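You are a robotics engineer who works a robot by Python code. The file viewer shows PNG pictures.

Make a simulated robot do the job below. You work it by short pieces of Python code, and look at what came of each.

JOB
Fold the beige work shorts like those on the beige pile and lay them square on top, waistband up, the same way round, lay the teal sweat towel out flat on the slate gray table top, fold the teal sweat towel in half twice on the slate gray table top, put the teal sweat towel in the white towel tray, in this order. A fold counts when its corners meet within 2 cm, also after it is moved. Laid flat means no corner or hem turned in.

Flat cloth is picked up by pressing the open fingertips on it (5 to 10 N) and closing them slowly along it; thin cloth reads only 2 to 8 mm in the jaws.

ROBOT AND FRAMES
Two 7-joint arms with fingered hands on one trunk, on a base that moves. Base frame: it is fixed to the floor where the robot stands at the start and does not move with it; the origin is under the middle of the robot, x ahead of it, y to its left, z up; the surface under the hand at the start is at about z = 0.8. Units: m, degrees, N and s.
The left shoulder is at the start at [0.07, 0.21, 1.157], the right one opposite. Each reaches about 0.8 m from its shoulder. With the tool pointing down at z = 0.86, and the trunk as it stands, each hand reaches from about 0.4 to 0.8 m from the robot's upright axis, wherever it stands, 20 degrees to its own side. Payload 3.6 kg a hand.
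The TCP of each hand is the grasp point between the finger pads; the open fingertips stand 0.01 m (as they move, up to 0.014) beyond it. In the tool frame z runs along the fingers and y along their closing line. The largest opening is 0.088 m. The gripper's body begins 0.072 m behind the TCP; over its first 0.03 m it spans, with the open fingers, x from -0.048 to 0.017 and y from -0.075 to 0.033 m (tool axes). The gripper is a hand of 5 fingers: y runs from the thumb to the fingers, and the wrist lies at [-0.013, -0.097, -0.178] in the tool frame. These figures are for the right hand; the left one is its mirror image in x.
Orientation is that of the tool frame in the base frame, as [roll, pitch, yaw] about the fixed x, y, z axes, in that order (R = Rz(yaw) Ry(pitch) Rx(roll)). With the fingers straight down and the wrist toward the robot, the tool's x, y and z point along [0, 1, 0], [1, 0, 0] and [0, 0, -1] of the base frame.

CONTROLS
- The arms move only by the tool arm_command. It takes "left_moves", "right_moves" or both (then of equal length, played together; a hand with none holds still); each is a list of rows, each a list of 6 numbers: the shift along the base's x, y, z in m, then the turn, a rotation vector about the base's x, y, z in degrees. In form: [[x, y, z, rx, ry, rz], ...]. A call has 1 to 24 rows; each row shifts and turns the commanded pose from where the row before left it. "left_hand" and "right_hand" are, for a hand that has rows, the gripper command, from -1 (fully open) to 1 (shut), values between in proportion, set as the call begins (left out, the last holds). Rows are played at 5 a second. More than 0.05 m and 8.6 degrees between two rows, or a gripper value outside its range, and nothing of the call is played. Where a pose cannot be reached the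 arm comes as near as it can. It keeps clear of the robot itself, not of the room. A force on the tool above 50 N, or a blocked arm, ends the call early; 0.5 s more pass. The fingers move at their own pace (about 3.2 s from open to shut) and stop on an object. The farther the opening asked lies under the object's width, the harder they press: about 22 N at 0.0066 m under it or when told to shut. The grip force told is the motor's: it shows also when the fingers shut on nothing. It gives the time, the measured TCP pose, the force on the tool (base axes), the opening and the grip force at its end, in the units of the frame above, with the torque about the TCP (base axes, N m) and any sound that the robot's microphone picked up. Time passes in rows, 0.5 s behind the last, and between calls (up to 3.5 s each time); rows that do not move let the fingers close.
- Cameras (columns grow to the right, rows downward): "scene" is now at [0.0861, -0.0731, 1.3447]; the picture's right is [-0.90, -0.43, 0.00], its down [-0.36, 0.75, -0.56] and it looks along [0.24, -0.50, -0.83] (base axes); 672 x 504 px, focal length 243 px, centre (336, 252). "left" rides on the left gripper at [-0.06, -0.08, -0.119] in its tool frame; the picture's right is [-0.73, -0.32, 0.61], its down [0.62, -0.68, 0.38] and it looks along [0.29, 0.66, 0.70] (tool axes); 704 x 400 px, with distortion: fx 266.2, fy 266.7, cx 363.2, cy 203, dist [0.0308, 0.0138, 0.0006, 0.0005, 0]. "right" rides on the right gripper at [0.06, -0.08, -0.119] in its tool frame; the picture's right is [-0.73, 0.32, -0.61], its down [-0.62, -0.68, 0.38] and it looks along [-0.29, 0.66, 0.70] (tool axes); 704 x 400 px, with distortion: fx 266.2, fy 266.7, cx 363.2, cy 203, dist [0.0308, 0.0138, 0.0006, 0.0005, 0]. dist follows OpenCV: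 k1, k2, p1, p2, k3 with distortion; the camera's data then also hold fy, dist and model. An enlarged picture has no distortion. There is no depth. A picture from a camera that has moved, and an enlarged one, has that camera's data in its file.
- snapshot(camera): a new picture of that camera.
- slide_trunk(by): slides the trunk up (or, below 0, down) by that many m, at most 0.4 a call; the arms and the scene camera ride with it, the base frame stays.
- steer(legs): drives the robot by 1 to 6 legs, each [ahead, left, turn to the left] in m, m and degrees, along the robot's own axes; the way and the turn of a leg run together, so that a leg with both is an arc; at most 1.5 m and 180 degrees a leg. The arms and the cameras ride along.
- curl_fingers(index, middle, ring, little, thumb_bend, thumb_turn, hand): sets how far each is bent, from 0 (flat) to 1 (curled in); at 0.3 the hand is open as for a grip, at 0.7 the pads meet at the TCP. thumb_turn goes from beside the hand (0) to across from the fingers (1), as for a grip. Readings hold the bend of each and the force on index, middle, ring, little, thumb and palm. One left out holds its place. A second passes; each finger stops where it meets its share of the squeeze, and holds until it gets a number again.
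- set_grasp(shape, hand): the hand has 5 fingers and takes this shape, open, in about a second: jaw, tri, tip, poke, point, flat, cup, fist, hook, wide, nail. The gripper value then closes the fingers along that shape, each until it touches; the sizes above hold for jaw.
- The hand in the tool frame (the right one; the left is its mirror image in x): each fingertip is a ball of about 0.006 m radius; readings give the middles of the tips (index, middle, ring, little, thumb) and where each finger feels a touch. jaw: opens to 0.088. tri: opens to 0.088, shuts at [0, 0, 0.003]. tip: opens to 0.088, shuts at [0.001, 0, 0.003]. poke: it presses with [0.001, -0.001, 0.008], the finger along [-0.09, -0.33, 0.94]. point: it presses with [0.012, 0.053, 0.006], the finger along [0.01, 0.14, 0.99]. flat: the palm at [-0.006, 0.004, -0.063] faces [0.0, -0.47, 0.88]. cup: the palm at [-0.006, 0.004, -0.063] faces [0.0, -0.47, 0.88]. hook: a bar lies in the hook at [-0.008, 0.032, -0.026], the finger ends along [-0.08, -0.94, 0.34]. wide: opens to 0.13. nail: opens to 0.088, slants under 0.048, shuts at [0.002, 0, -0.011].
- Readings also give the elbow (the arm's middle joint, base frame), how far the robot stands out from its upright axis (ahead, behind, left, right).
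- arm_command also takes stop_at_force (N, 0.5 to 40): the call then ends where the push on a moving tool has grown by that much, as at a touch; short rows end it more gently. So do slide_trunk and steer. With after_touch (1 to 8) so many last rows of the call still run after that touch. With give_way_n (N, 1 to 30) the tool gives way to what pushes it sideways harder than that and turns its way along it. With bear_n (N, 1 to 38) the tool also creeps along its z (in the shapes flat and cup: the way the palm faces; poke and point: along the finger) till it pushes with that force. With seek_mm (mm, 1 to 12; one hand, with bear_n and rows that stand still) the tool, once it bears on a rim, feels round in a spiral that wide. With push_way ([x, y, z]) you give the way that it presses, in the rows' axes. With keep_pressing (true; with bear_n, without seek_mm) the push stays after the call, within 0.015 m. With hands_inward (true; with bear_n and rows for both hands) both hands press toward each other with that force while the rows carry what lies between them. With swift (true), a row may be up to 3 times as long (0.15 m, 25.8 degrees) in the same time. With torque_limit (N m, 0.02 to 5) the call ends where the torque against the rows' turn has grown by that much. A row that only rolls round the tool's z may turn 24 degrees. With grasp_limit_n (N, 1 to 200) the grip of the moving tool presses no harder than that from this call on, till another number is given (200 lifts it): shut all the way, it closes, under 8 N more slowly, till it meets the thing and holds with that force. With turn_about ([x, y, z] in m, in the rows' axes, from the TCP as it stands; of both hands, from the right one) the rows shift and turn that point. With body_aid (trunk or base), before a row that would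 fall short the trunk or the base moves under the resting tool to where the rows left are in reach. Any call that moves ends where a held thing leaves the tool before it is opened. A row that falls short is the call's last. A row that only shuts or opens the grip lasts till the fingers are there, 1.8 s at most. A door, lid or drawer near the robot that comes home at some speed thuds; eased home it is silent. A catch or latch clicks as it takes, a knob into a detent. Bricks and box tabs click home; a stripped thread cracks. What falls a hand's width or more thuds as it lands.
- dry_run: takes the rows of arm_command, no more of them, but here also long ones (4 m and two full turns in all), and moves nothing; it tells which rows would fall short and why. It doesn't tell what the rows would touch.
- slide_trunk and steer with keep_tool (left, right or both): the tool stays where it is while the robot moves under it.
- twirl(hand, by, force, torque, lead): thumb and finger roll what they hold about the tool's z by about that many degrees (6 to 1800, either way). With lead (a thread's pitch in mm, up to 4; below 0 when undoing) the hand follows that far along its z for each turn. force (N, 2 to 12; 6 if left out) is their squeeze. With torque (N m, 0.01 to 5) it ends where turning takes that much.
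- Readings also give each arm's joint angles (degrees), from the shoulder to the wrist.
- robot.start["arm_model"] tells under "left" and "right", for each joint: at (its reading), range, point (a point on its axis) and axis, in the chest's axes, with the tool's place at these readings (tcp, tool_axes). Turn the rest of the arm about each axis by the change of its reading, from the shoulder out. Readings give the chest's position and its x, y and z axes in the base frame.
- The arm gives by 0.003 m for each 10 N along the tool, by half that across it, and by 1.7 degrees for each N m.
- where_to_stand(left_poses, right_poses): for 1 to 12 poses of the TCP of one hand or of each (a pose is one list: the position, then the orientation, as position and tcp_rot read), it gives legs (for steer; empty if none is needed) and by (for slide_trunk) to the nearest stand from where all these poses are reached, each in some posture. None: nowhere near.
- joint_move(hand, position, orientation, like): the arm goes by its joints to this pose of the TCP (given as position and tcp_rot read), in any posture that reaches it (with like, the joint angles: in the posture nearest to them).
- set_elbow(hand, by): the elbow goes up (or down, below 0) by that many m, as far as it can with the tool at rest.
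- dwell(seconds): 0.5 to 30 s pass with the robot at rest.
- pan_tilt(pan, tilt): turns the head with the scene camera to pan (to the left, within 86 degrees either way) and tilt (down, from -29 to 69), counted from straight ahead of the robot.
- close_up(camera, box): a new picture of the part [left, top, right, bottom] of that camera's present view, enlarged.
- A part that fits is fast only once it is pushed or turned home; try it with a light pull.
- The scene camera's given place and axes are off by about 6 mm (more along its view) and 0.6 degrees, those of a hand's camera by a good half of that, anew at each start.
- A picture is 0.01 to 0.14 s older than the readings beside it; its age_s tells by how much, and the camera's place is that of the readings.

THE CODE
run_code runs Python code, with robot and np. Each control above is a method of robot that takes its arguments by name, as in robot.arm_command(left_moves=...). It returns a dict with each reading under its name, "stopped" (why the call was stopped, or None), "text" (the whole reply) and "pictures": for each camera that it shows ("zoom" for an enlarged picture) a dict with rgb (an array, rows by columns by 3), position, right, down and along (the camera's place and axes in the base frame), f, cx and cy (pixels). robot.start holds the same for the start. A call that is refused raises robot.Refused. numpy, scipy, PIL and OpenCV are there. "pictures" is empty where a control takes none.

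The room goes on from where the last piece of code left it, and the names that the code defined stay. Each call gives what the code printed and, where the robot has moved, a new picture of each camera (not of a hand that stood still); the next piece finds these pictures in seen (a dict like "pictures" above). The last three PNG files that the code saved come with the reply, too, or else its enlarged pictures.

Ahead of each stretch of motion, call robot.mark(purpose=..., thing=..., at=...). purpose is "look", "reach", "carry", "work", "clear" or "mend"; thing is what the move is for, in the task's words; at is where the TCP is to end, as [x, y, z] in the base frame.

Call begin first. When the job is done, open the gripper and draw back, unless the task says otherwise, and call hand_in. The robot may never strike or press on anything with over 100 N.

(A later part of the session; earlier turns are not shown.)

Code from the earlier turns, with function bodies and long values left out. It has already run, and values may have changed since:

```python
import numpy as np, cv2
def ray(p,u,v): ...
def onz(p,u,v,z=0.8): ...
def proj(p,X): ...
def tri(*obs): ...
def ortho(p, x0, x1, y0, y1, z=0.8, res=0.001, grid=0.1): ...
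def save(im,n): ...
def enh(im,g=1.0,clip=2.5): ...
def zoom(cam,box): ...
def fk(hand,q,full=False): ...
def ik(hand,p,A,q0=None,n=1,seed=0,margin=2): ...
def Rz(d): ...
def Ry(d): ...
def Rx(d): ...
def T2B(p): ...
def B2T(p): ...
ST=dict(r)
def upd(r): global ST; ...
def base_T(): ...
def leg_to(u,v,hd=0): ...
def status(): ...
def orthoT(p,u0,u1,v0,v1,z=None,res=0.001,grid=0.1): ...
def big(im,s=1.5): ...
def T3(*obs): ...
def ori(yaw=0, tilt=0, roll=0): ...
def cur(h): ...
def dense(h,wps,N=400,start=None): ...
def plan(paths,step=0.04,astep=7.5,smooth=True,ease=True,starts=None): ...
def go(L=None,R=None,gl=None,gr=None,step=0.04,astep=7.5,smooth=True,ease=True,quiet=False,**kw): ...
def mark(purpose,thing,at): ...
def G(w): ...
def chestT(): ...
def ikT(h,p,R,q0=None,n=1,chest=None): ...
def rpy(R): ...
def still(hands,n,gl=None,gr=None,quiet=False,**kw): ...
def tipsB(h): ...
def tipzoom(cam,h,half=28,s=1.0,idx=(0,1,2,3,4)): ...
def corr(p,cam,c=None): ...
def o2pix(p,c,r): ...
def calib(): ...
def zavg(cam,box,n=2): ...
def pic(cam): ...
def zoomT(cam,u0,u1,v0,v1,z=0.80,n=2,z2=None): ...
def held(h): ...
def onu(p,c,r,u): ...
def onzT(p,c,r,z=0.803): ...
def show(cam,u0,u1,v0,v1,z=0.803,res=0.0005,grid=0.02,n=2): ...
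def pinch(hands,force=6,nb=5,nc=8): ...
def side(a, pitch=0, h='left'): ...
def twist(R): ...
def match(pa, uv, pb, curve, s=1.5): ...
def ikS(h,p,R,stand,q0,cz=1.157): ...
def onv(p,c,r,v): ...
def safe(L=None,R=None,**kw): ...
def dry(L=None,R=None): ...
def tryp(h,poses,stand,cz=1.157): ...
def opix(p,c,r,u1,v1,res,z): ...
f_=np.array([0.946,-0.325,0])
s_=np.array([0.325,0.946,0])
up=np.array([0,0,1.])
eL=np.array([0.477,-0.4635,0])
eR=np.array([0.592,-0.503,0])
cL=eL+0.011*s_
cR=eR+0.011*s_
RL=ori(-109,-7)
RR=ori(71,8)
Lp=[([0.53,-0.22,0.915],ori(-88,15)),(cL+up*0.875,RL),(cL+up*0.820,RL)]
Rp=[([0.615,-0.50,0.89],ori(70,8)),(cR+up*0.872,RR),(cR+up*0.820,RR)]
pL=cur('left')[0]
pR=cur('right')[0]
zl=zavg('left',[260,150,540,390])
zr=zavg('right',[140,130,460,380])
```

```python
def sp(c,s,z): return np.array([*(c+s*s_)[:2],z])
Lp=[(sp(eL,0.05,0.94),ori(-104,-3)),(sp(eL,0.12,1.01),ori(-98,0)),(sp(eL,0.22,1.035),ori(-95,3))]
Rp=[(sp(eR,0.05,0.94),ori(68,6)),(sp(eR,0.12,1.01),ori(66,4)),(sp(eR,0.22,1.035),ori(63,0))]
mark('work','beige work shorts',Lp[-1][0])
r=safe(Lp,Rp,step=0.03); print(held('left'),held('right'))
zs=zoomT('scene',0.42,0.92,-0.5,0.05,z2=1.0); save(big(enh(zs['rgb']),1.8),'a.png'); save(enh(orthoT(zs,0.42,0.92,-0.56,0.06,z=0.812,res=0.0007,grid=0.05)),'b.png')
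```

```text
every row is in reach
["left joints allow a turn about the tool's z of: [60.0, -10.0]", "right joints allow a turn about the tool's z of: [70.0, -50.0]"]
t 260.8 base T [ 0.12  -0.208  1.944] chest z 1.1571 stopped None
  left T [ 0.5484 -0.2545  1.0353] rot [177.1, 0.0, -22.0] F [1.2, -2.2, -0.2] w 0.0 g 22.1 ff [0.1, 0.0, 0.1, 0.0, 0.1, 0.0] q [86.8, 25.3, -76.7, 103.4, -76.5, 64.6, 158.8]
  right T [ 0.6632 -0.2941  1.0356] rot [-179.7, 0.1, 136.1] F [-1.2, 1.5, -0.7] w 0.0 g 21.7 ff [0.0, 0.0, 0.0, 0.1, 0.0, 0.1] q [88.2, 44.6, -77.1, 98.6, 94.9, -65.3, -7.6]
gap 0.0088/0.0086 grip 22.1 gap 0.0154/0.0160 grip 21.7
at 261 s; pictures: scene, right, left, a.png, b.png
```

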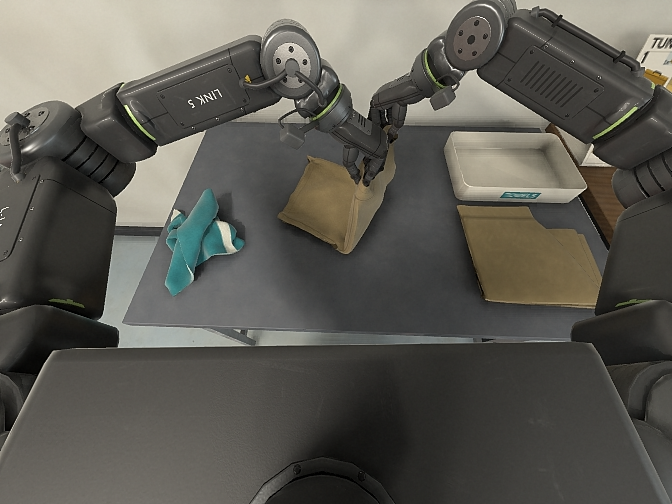

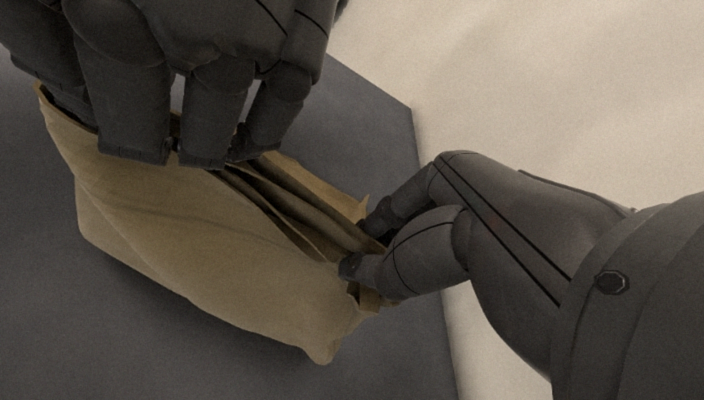

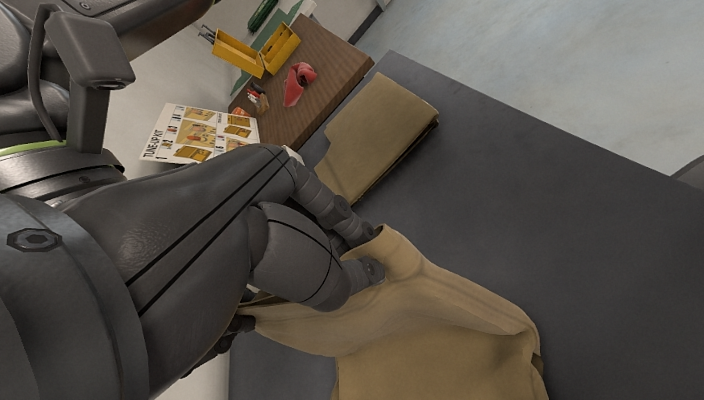

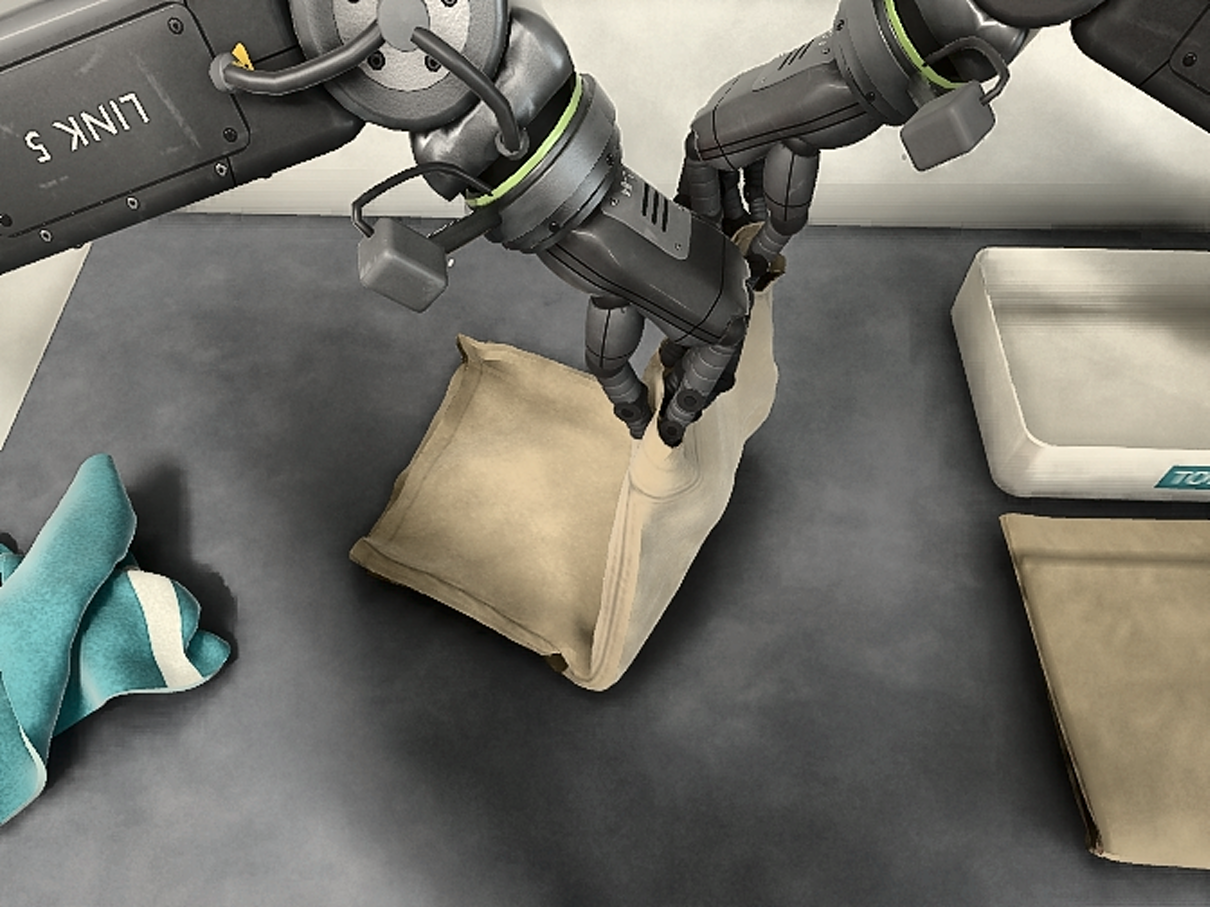

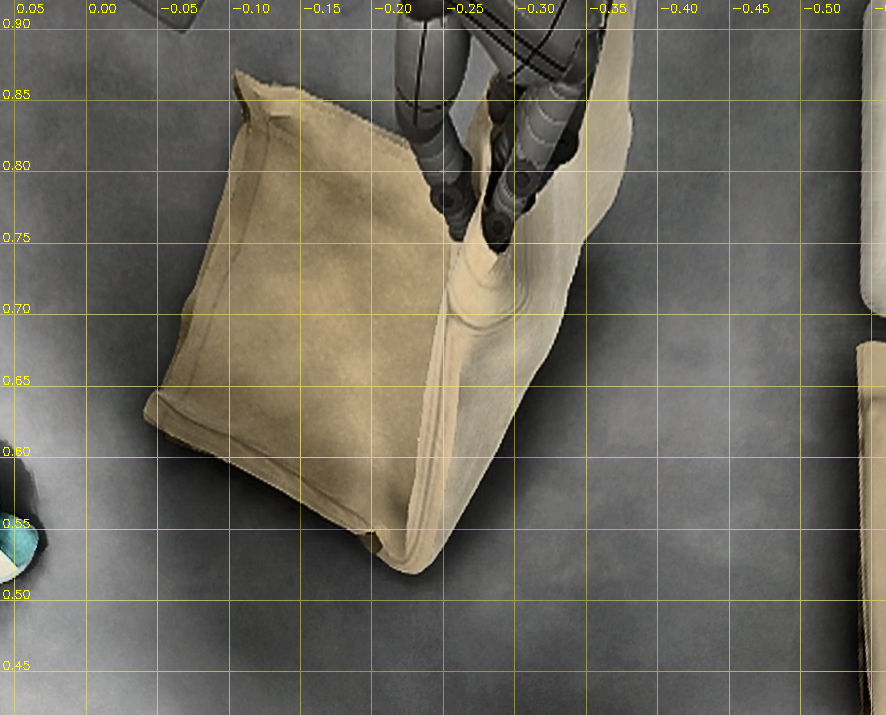

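```python
eL2=eL-0.008*f_; eR2=eR-0.008*f_+0.004*s_
Lp=[(sp(eL2,0.31,1.005),ori(-92,0)),(sp(eL2,0.43,0.915),ori(-92,-3)),(sp(eL2,0.494,0.835),ori(-92,-6))]
Rp=[(sp(eR2,0.31,1.005),ori(60,2)),(sp(eR2,0.43,0.915),ori(56,6)),(sp(eR2,0.494,0.835),ori(53,10))]
mark('work','beige work shorts',Lp[-1][0])
r=safe(Lp,Rp,step=0.028); print(held('left'),held('right'))
zs=zoomT('scene',0.45,0.92,-0.35,0.1); save(big(enh(zs['rgb']),1.8),'a.png'); save(enh(orthoT(zs,0.45,0.92,-0.36,0.1,z=0.82,res=0.0006,grid=0.05)),'b.png')
```

```text
every row is in reach
["left joints allow a turn about the tool's z of: [50.0, -40.0]", "right joints allow a turn about the tool's z of: [0.0, 0.0]"]
t 264.4 base T [ 0.12  -0.208  1.944] chest z 1.155 stopped None
  left T [0.6299 0.0079 0.8351] rot [-174.1, -0.2, -18.7] F [2.7, -3.1, 0.7] w 0.0 g 22.2 ff [0.1, 0.0, 0.0, 0.1, 0.0, 0.0] q [67.5, 48.0, -79.9, 83.9, -75.8, 66.7, 113.5]
  right T [ 0.7469 -0.0271  0.8336] rot [169.9, -0.1, 126.4] F [-2.9, 2.9, 0.9] w 0.0 g 21.9 ff [0.0, 0.0, 0.1, 0.1, 0.0, 0.1] q [70.2, -6.5, -85.9, 42.2, 74.1, -32.4, -2.8]
gap 0.0089/0.0085 grip 22.2 gap 0.0164/0.0176 grip 21.9
at 266 s; pictures: scene, right, left, a.png, b.png
```

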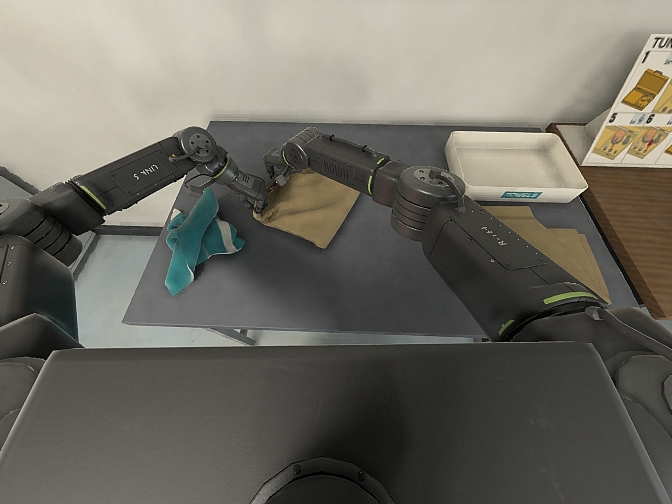

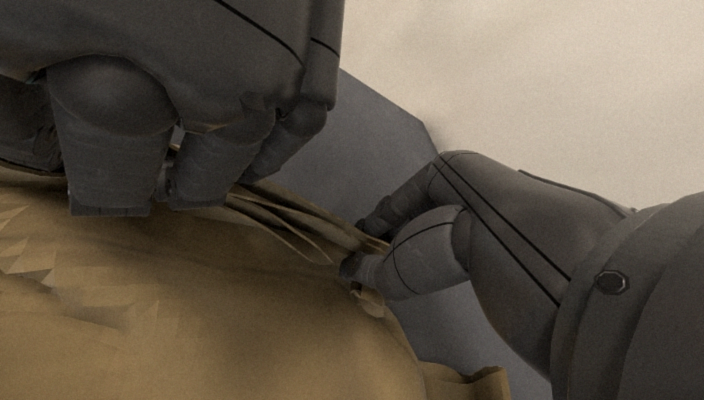

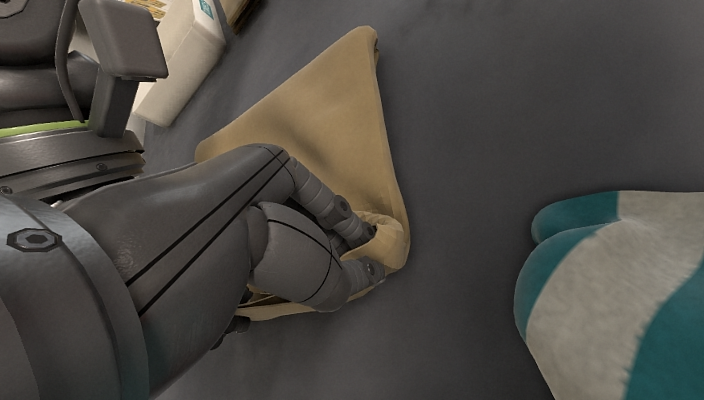

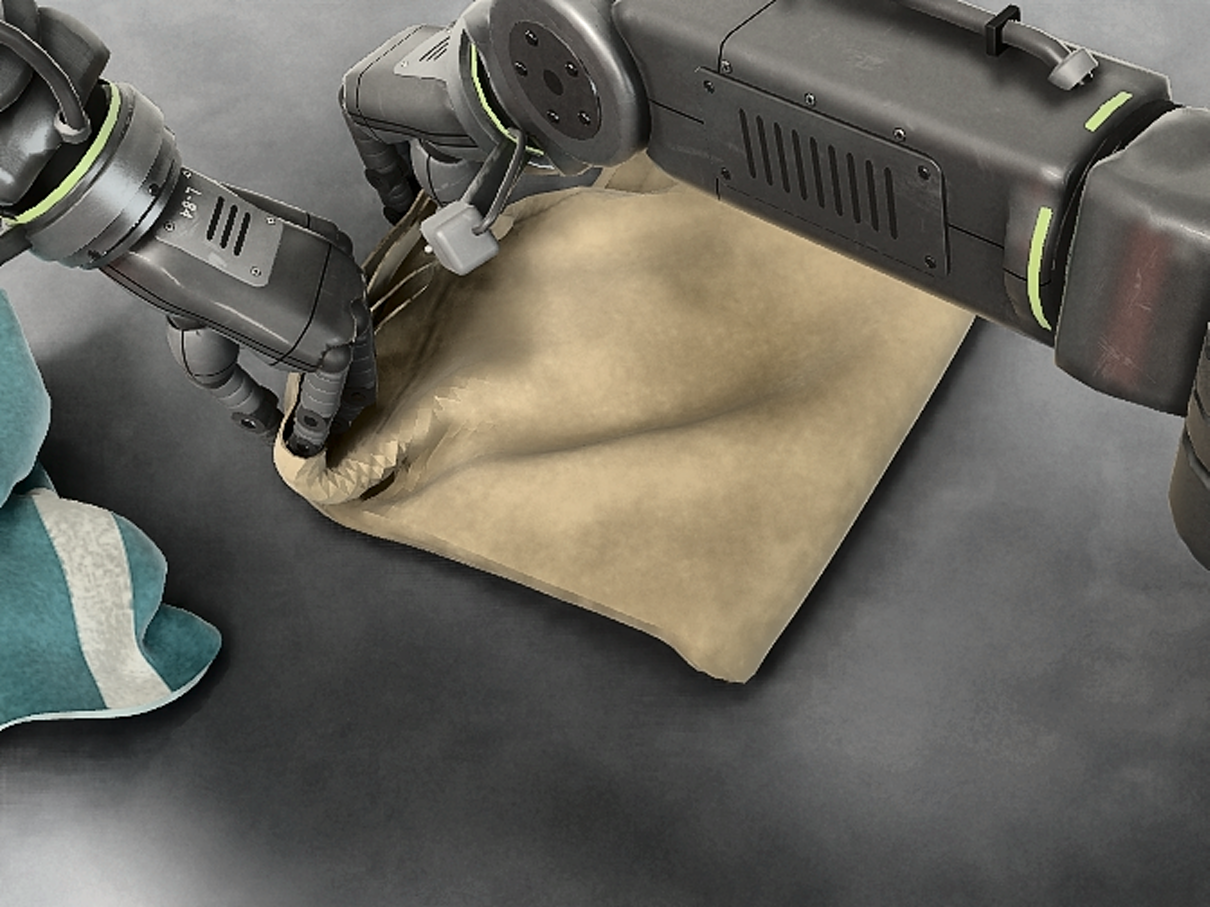

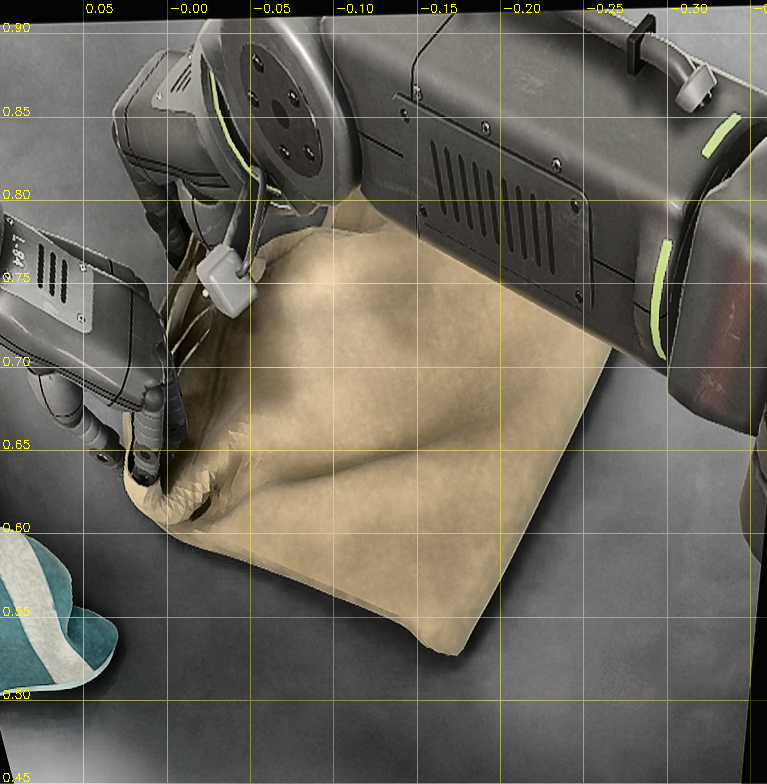

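```python
status()
p=pic('scene')
save(big(p['rgb'],2),'a.png')
z=zoomT('scene',0.35,1.0,-0.45,0.2,0.81,4)
save(orthoT(z,0.35,1.0,-0.45,0.2,0.815,0.0007,0.05),'b.png')
```

```text
t 264.4 base T [ 0.12  -0.208  1.944] chest z 1.155 stopped None
  left T [0.6299 0.0079 0.8351] rot [-174.1, -0.2, -18.7] F [2.7, -3.1, 0.7] w 0.0 g 22.2 ff [0.1, 0.0, 0.0, 0.1, 0.0, 0.0] q [67.5, 48.0, -79.9, 83.9, -75.8, 66.7, 113.5]
  right T [ 0.7469 -0.0271  0.8336] rot [169.9, -0.1, 126.4] F [-2.9, 2.9, 0.9] w 0.0 g 21.9 ff [0.0, 0.0, 0.1, 0.1, 0.0, 0.1] q [70.2, -6.5, -85.9, 42.2, 74.1, -32.4, -2.8]
at 273 s; pictures: a.png, b.png
```

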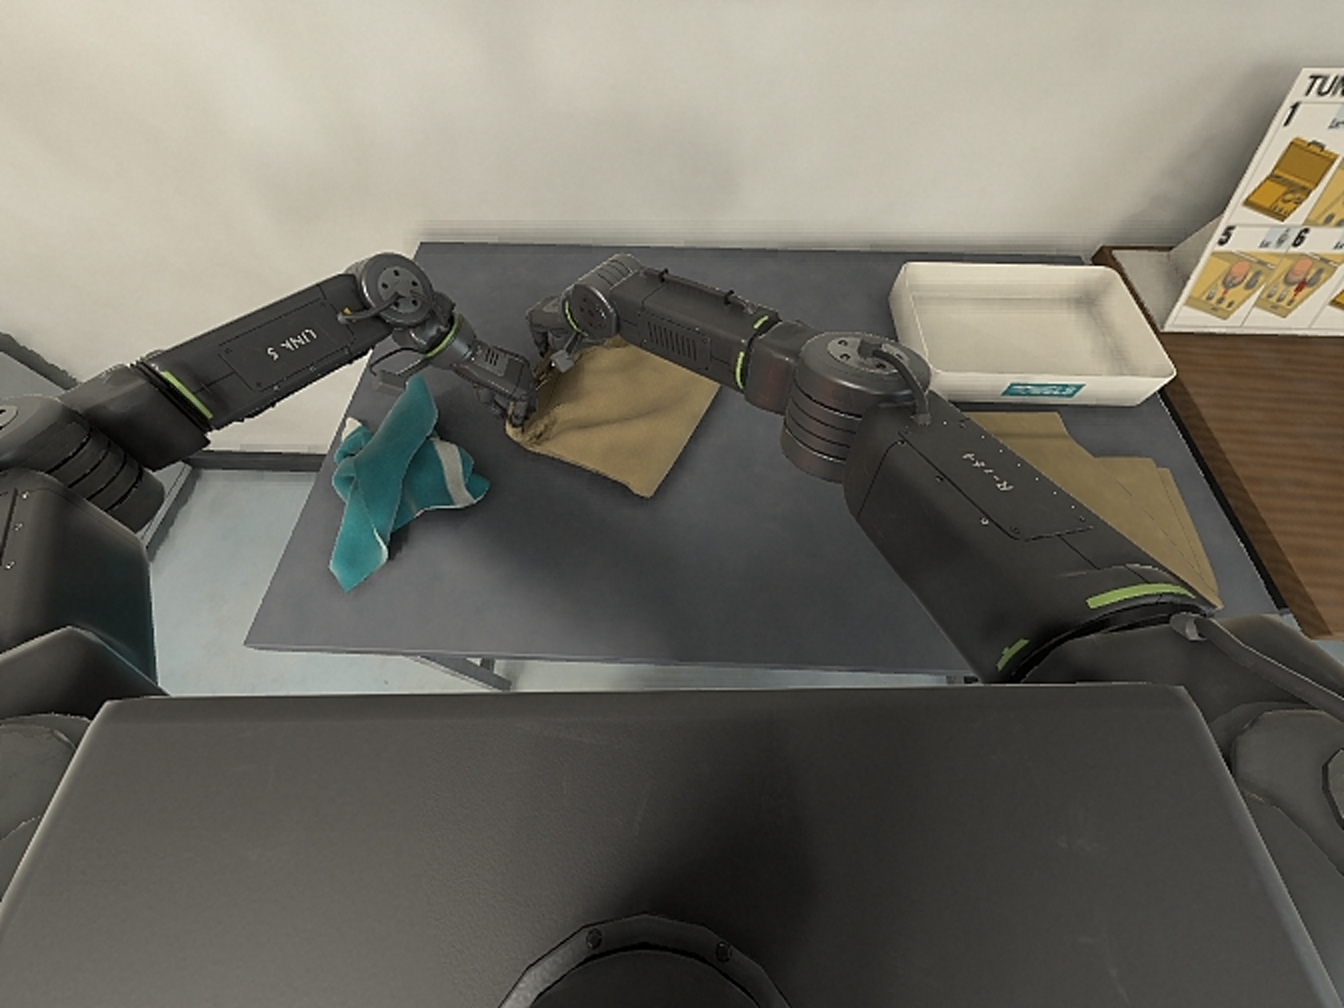

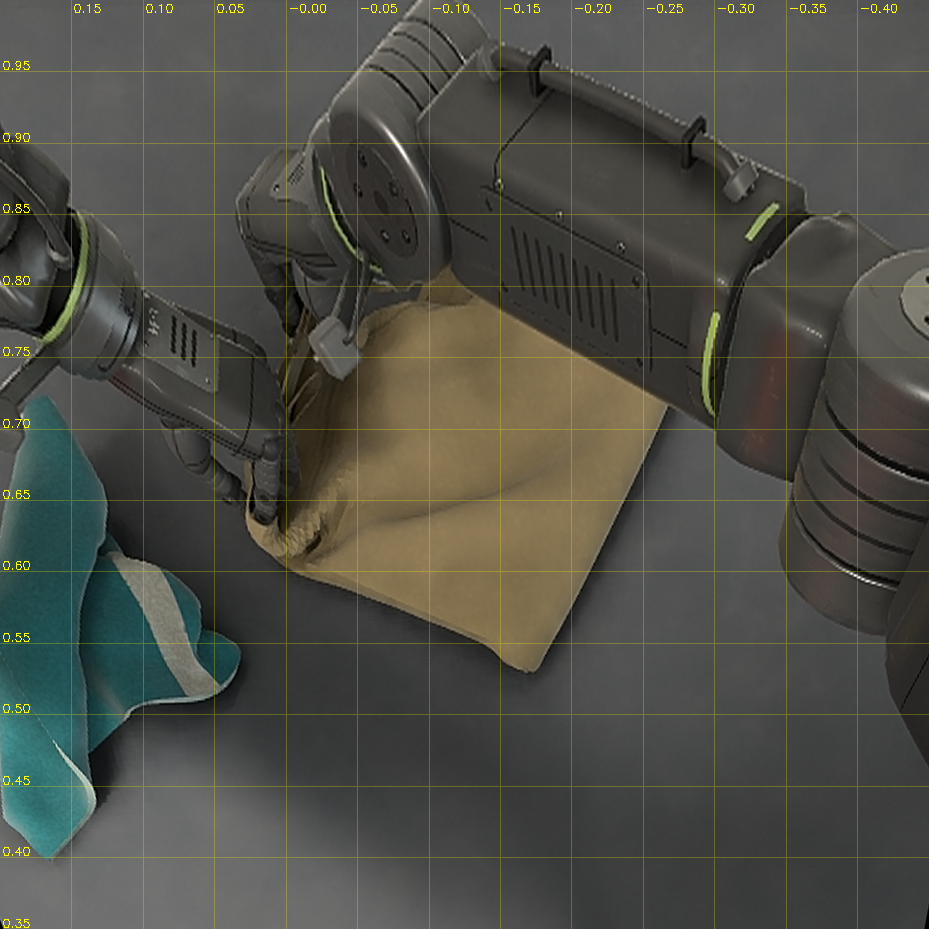

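```python
pl=pic('left'); pr=pic('right')
save(big(enh(pl['rgb']),2),'a.png'); save(big(enh(pr['rgb']),2),'b.png')
print(held('left'),held('right'))
z=zoomT('scene',0.52,0.85,-0.25,0.08,0.81,4,0.86)
save(enh(z['rgb']),'c.png')
```

```text
gap 0.0089/0.0085 grip 22.2 gap 0.0164/0.0176 grip 21.9
at 276 s; pictures: a.png, b.png, c.png
```

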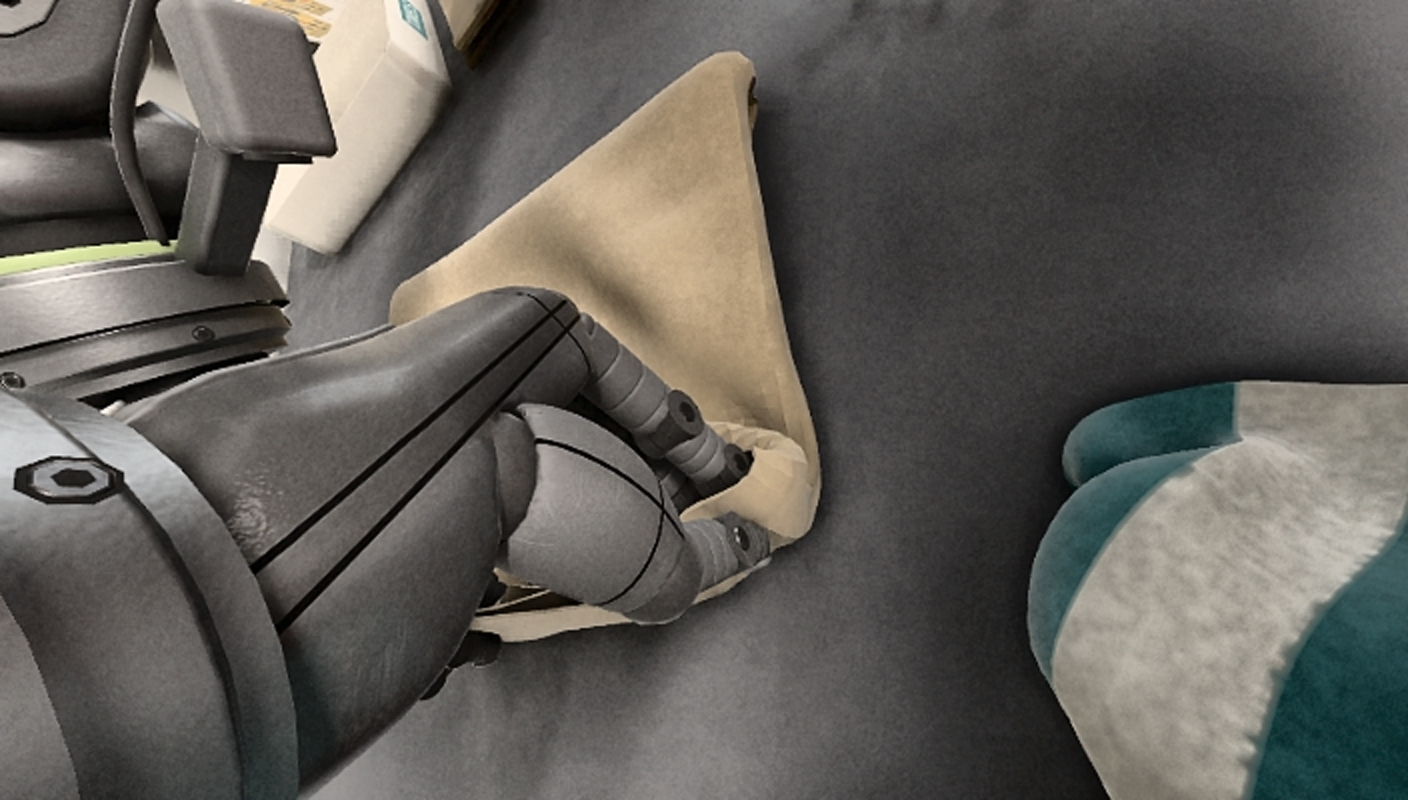

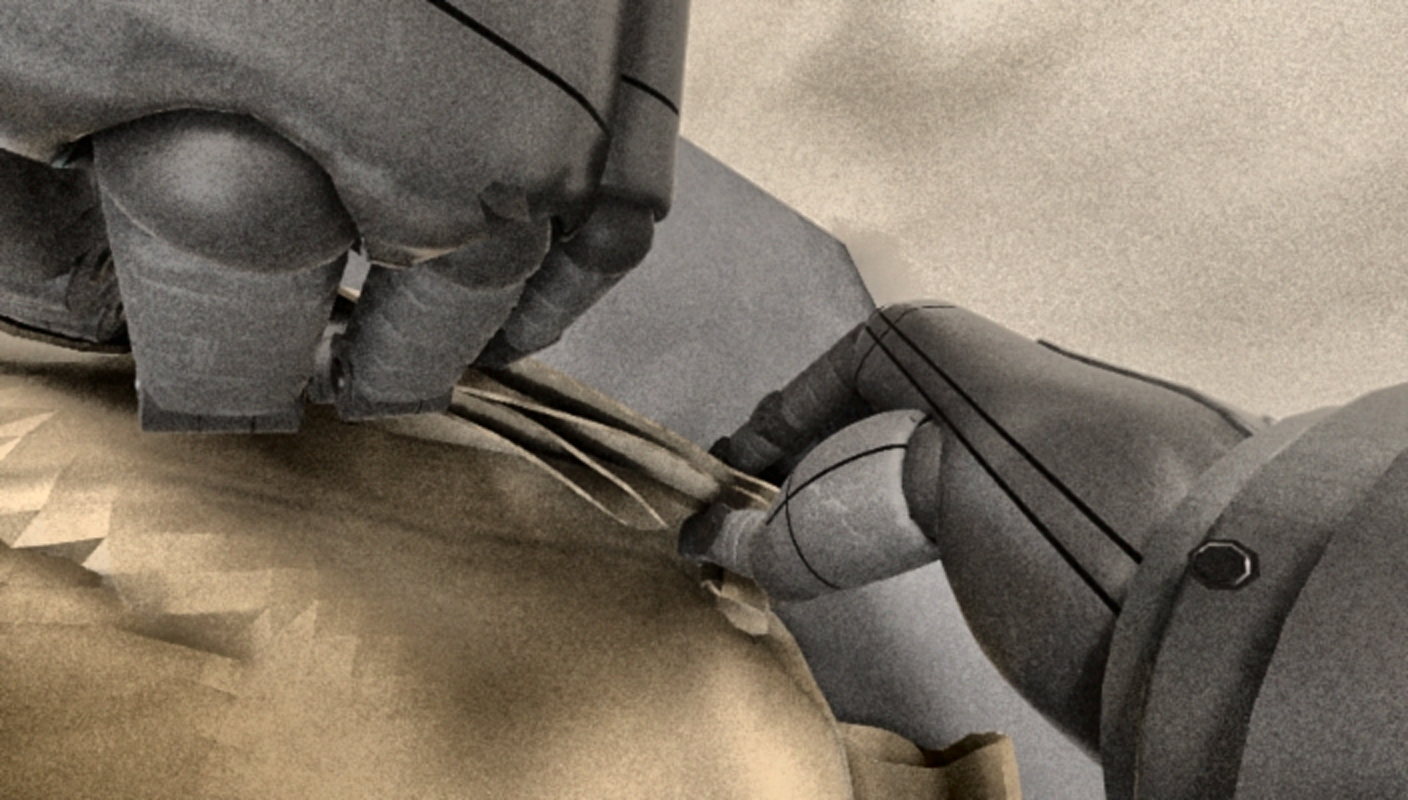

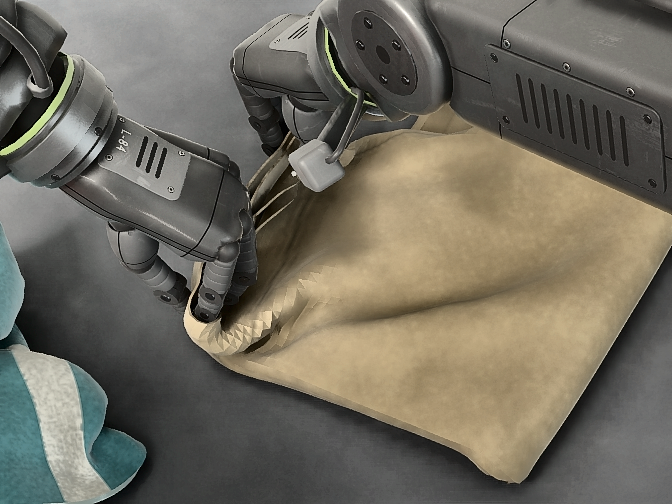

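```python
print(onzT(pr,1005/2,735/2,0.805), onzT(pr,848/2,725/2,0.805), onzT(pr,1018/2,799/2,0.805))
print(onzT(pl,735/2,55/2,0.815), onzT(pl,400/2,290/2,0.815))
```

```text
[ 0.922  -0.1232  0.805 ] [ 0.8111 -0.0935  0.805 ] [ 0.9075 -0.1426  0.805 ]
[ 0.5299 -0.1859  0.815 ] [ 0.8035 -0.3328  0.815 ]
at 276 s; pictures: none, as the robot has not moved
```

```python
zl=zavg('left',[180,10,440,300],3); save(enh(zl['rgb']),'a.png')
zr=zavg('right',[330,240,600,400],3); save(enh(zr['rgb']),'b.png')
o1=orthoT(pl,0.45,0.95,-0.4,0.1,0.815,0.0008,0.05); o2=orthoT(pr,0.45,0.95,-0.4,0.1,0.815,0.0008,0.05)
save(np.hstack([np.array(o1),np.array(o2)]),'c.png')
print(B2T(pl['position']),B2T(pr['position']))
```

```text
[0.5706 0.0765 0.9594] [ 0.6351 -0.0707  0.9391]
at 276 s; pictures: a.png, b.png, c.png
```

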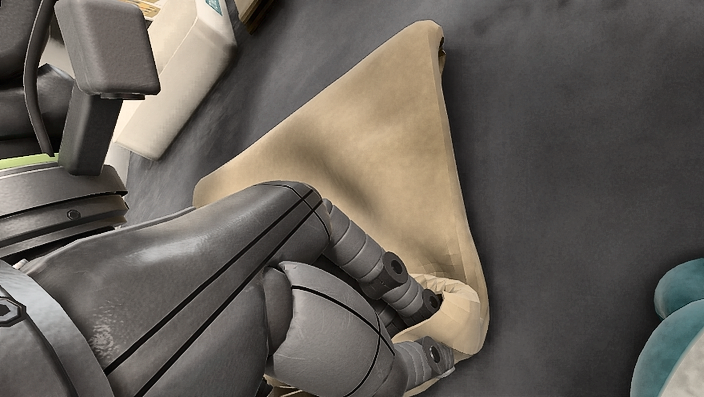

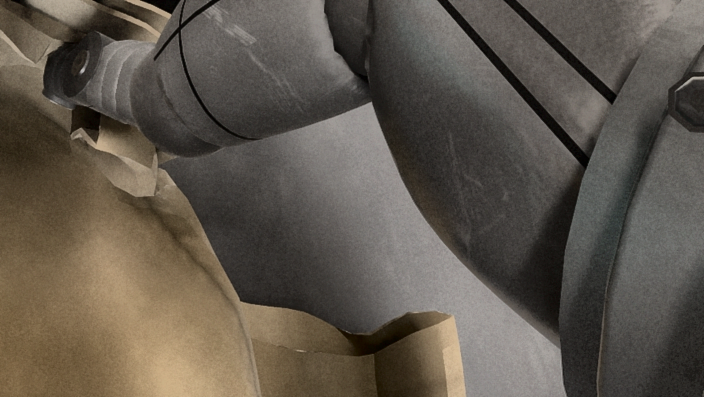

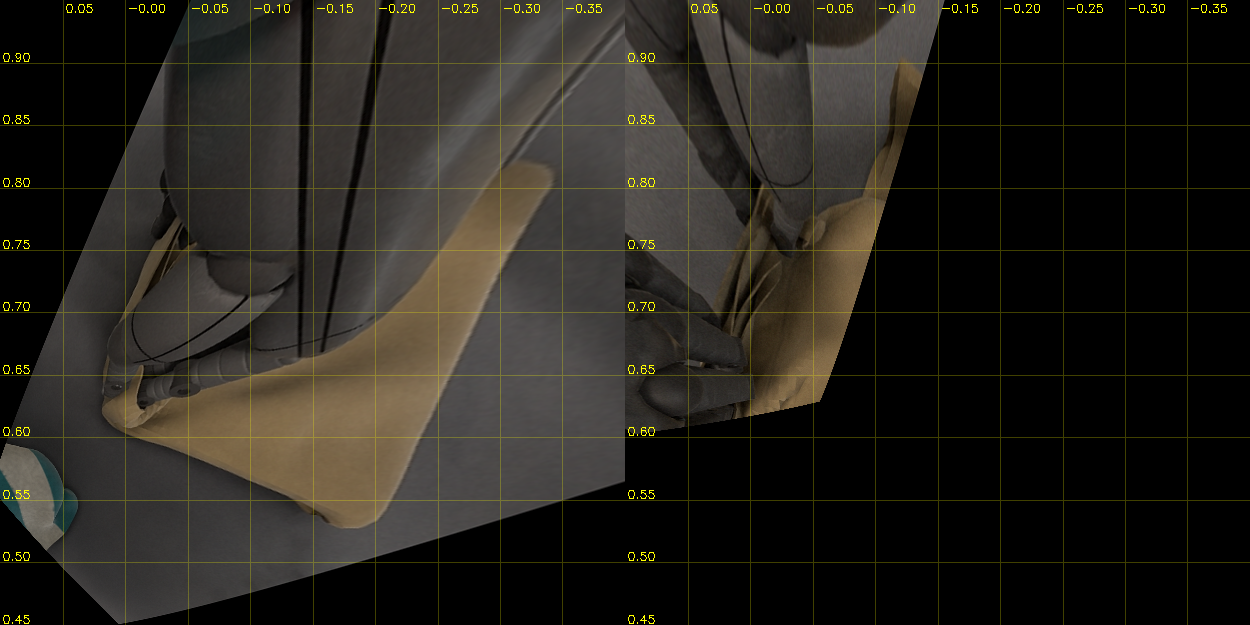

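```python
pL,RL=cur('left'); pR,RR=cur('right')
mark('clear','beige work shorts',list(pL+0.05*s_+[0,0,0.12]))
still('lr',4,gl=G(0.03),gr=G(0.03),quiet=True)
print(held('left'),held('right'))
Lw=[pL+0.03*s_+[0,0,0.002],pL+0.055*s_+[0,0,0.02],pL+0.06*s_+[0,0,0.07]]
Rw=[pR+0.03*s_+[0,0,0.002],pR+0.055*s_+[0,0,0.02],pR+0.06*s_+[0,0,0.07]]
safe([list(x) for x in Lw],[list(x) for x in Rw],step=0.02)
z=zoomT('scene',0.45,1.0,-0.4,0.15,0.81,4)
save(orthoT(z,0.45,1.0,-0.4,0.15,0.815,0.0006,0.05),'a.png')
```

```text
["left joints allow a turn about the tool's z of: [50.0, -40.0]", "right joints allow a turn about the tool's z of: [0.0, 0.0]"]
gap 0.0426/0.0443 grip 0.1 gap 0.0432/0.0439 grip 0.0
right hand would fall short: row 1, 2 (row 1: the arm is stretched; short by 0.007 m and 0.0 degrees; no clear posture reaches the last pose from here; it does with the base 0.071 m ahead and 0.071 to the left; with body_aid the robot looks for a place from which the rows are in reach)
Traceback (most recent call last):
  File "code105", line 7, in <module>
    safe([list(x) for x in Lw],[list(x) for x in Rw],step=0.02)
    ~~~~^^^^^^^^^^^^^^^^^^^^^^^^^^^^^^^^^^^^^^^^^^^^^^^^^^^^^^^
  File "code71", line 4, in safe
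    if 'every row is in reach' not in r['text']: raise RuntimeError('not in reach')
                                                 ^^^^^^^^^^^^^^^^^^^^^^^^^^^^^^^^^^
RuntimeError: not in reach
at 279 s; pictures: scene, right, left
```

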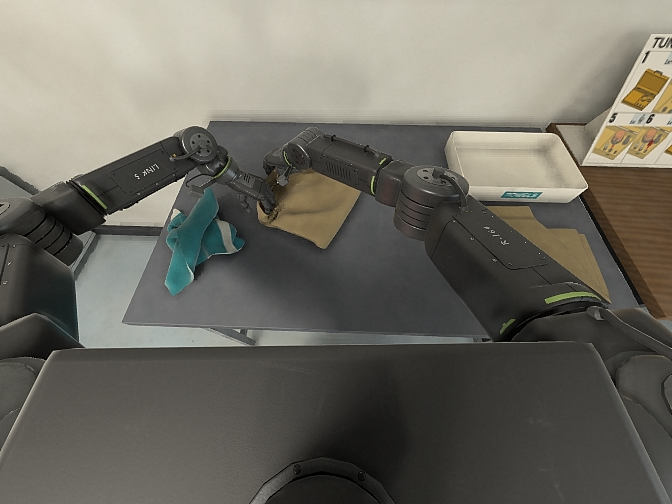

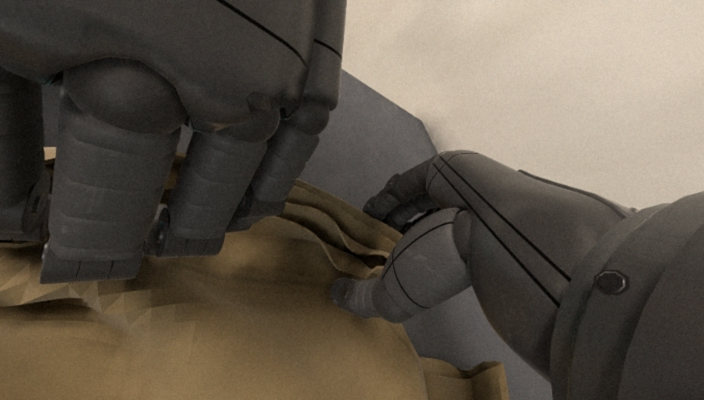

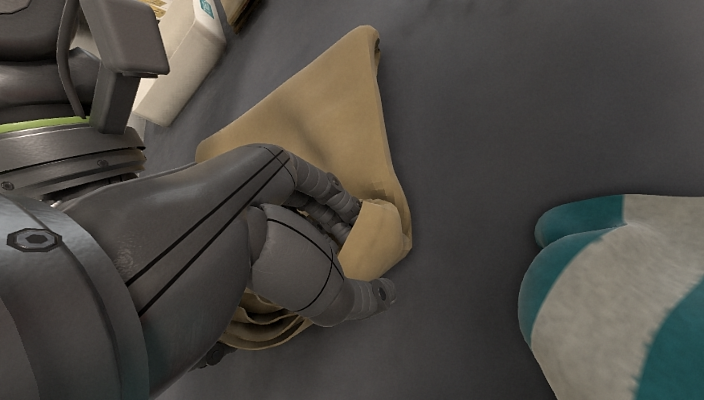

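```python
Lw=[list(pL+0.03*s_-0.008*f_+[0,0,-0.002]),list(pL+0.06*s_-0.012*f_+[0,0,0.005]),list(pL+0.075*s_-0.012*f_+[0,0,0.06])]
Rw=[(list(pR+0.02*s_+[0,0,0.005]),ori(50,20)),(list(pR+0.04*s_+[0,0,0.015]),ori(46,30)),(list(pR+0.035*s_+[0,0,0.07]),ori(42,32))]
safe(Lw,Rw,step=0.02)
z=zoomT('scene',0.45,1.0,-0.4,0.15,0.81,4)
save(orthoT(z,0.45,1.0,-0.4,0.15,0.815,0.0006,0.05),'a.png')
```

```text
every row is in reach
["left joints allow a turn about the tool's z of: [30.0, -50.0]", "right joints allow a turn about the tool's z of: [50.0, -20.0]"]
t 282.0 base T [ 0.12  -0.208  1.944] chest z 1.1555 stopped None
  left T [0.6427 0.0822 0.8947] rot [-174.0, -0.1, -18.6] F [-0.2, 0.2, -0.5] w 0.0303 g 0.0 ff [0.1, 0.1, 0.1, 0.1, 0.0, 0.1] q [79.6, 53.9, -87.1, 78.3, -64.9, 73.6, 104.4]
  right T [0.7589 0.0057 0.9041] rot [148.1, 0.0, 115.3] F [1.0, 0.9, 0.8] w 0.03 g 0.0 ff [0.0, 0.0, 0.0, 0.1, 0.0, 0.0] q [65.6, -1.8, -79.7, 60.3, 17.0, -26.8, 50.8]
at 282 s; pictures: scene, right, left, a.png
```

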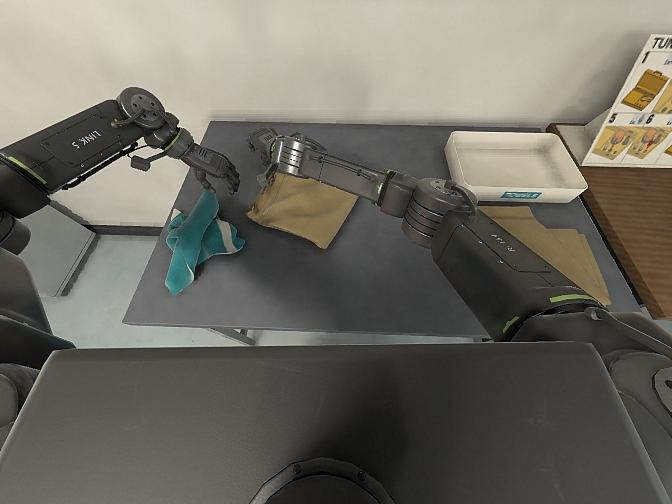

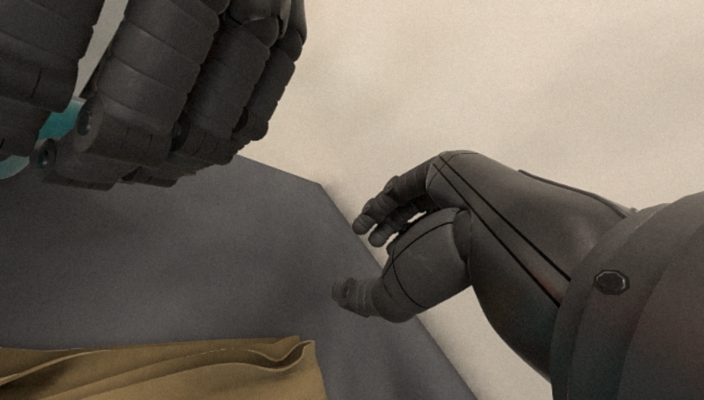

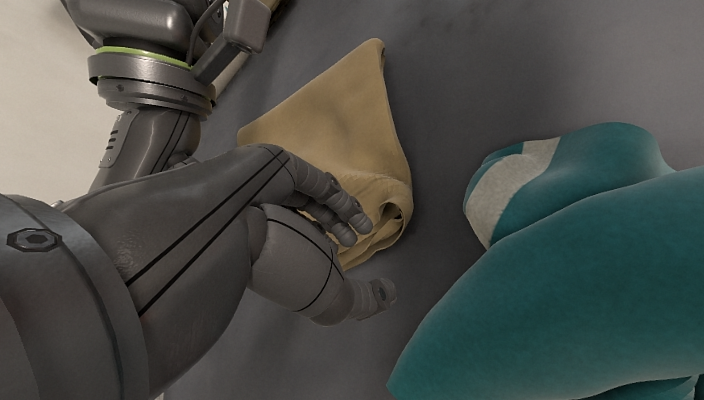

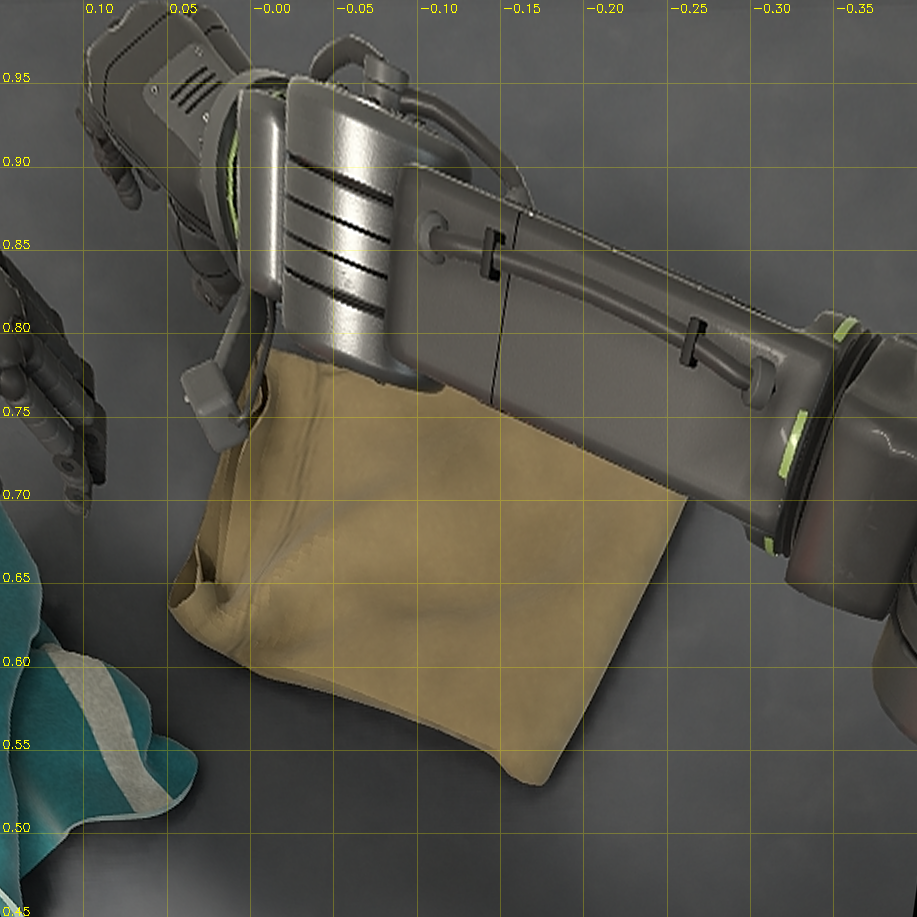

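```python
mark('clear','beige work shorts',[0.70,-0.43,0.97])
safe(None,[([0.745,-0.10,0.96],ori(38,25)),([0.70,-0.43,0.97],ori(25,10))],gr=G(0.06))
print([l for l in robot.dwell(seconds=0.5)['text'].split('\n') if 'stands out' in l] if False else [ (k,v) for k,v in ST.items() if 'stand' in k])
z=zoomT('scene',0.48,0.98,-0.4,0.12,0.81,4)
save(orthoT(z,0.48,0.98,-0.4,0.12,0.818,0.0005,0.05),'a.png')
save(big(enh(z['rgb']),2),'b.png')
```

```text
every row is in reach
["right joints allow a turn about the tool's z of: [130.0, -90.0]"]
t 285.8 base T [ 0.12  -0.208  1.944] chest z 1.1541 stopped None
  left T [0.6427 0.0819 0.895 ] rot [-173.9, -0.1, -18.6] F [-0.2, 0.3, -0.3] w 0.0303 g 0.1 ff [0.0, 0.0, 0.0, 0.0, 0.0, 0.1] q [79.7, 53.9, -87.0, 78.0, -64.8, 73.8, 104.2]
  right T [ 0.6999 -0.43    0.9697] rot [169.7, 0.1, 98.1] F [0.9, 0.7, 0.0] w 0.0585 g 0.1 ff [0.0, 0.1, 0.0, 0.0, 0.1, 0.0] q [78.1, 65.3, -80.0, 108.3, 65.1, -46.9, 27.4]
[('stands out', [0.63, 0.27, 0.5, 0.55])]
at 286 s; pictures: scene, right, a.png, b.png
```

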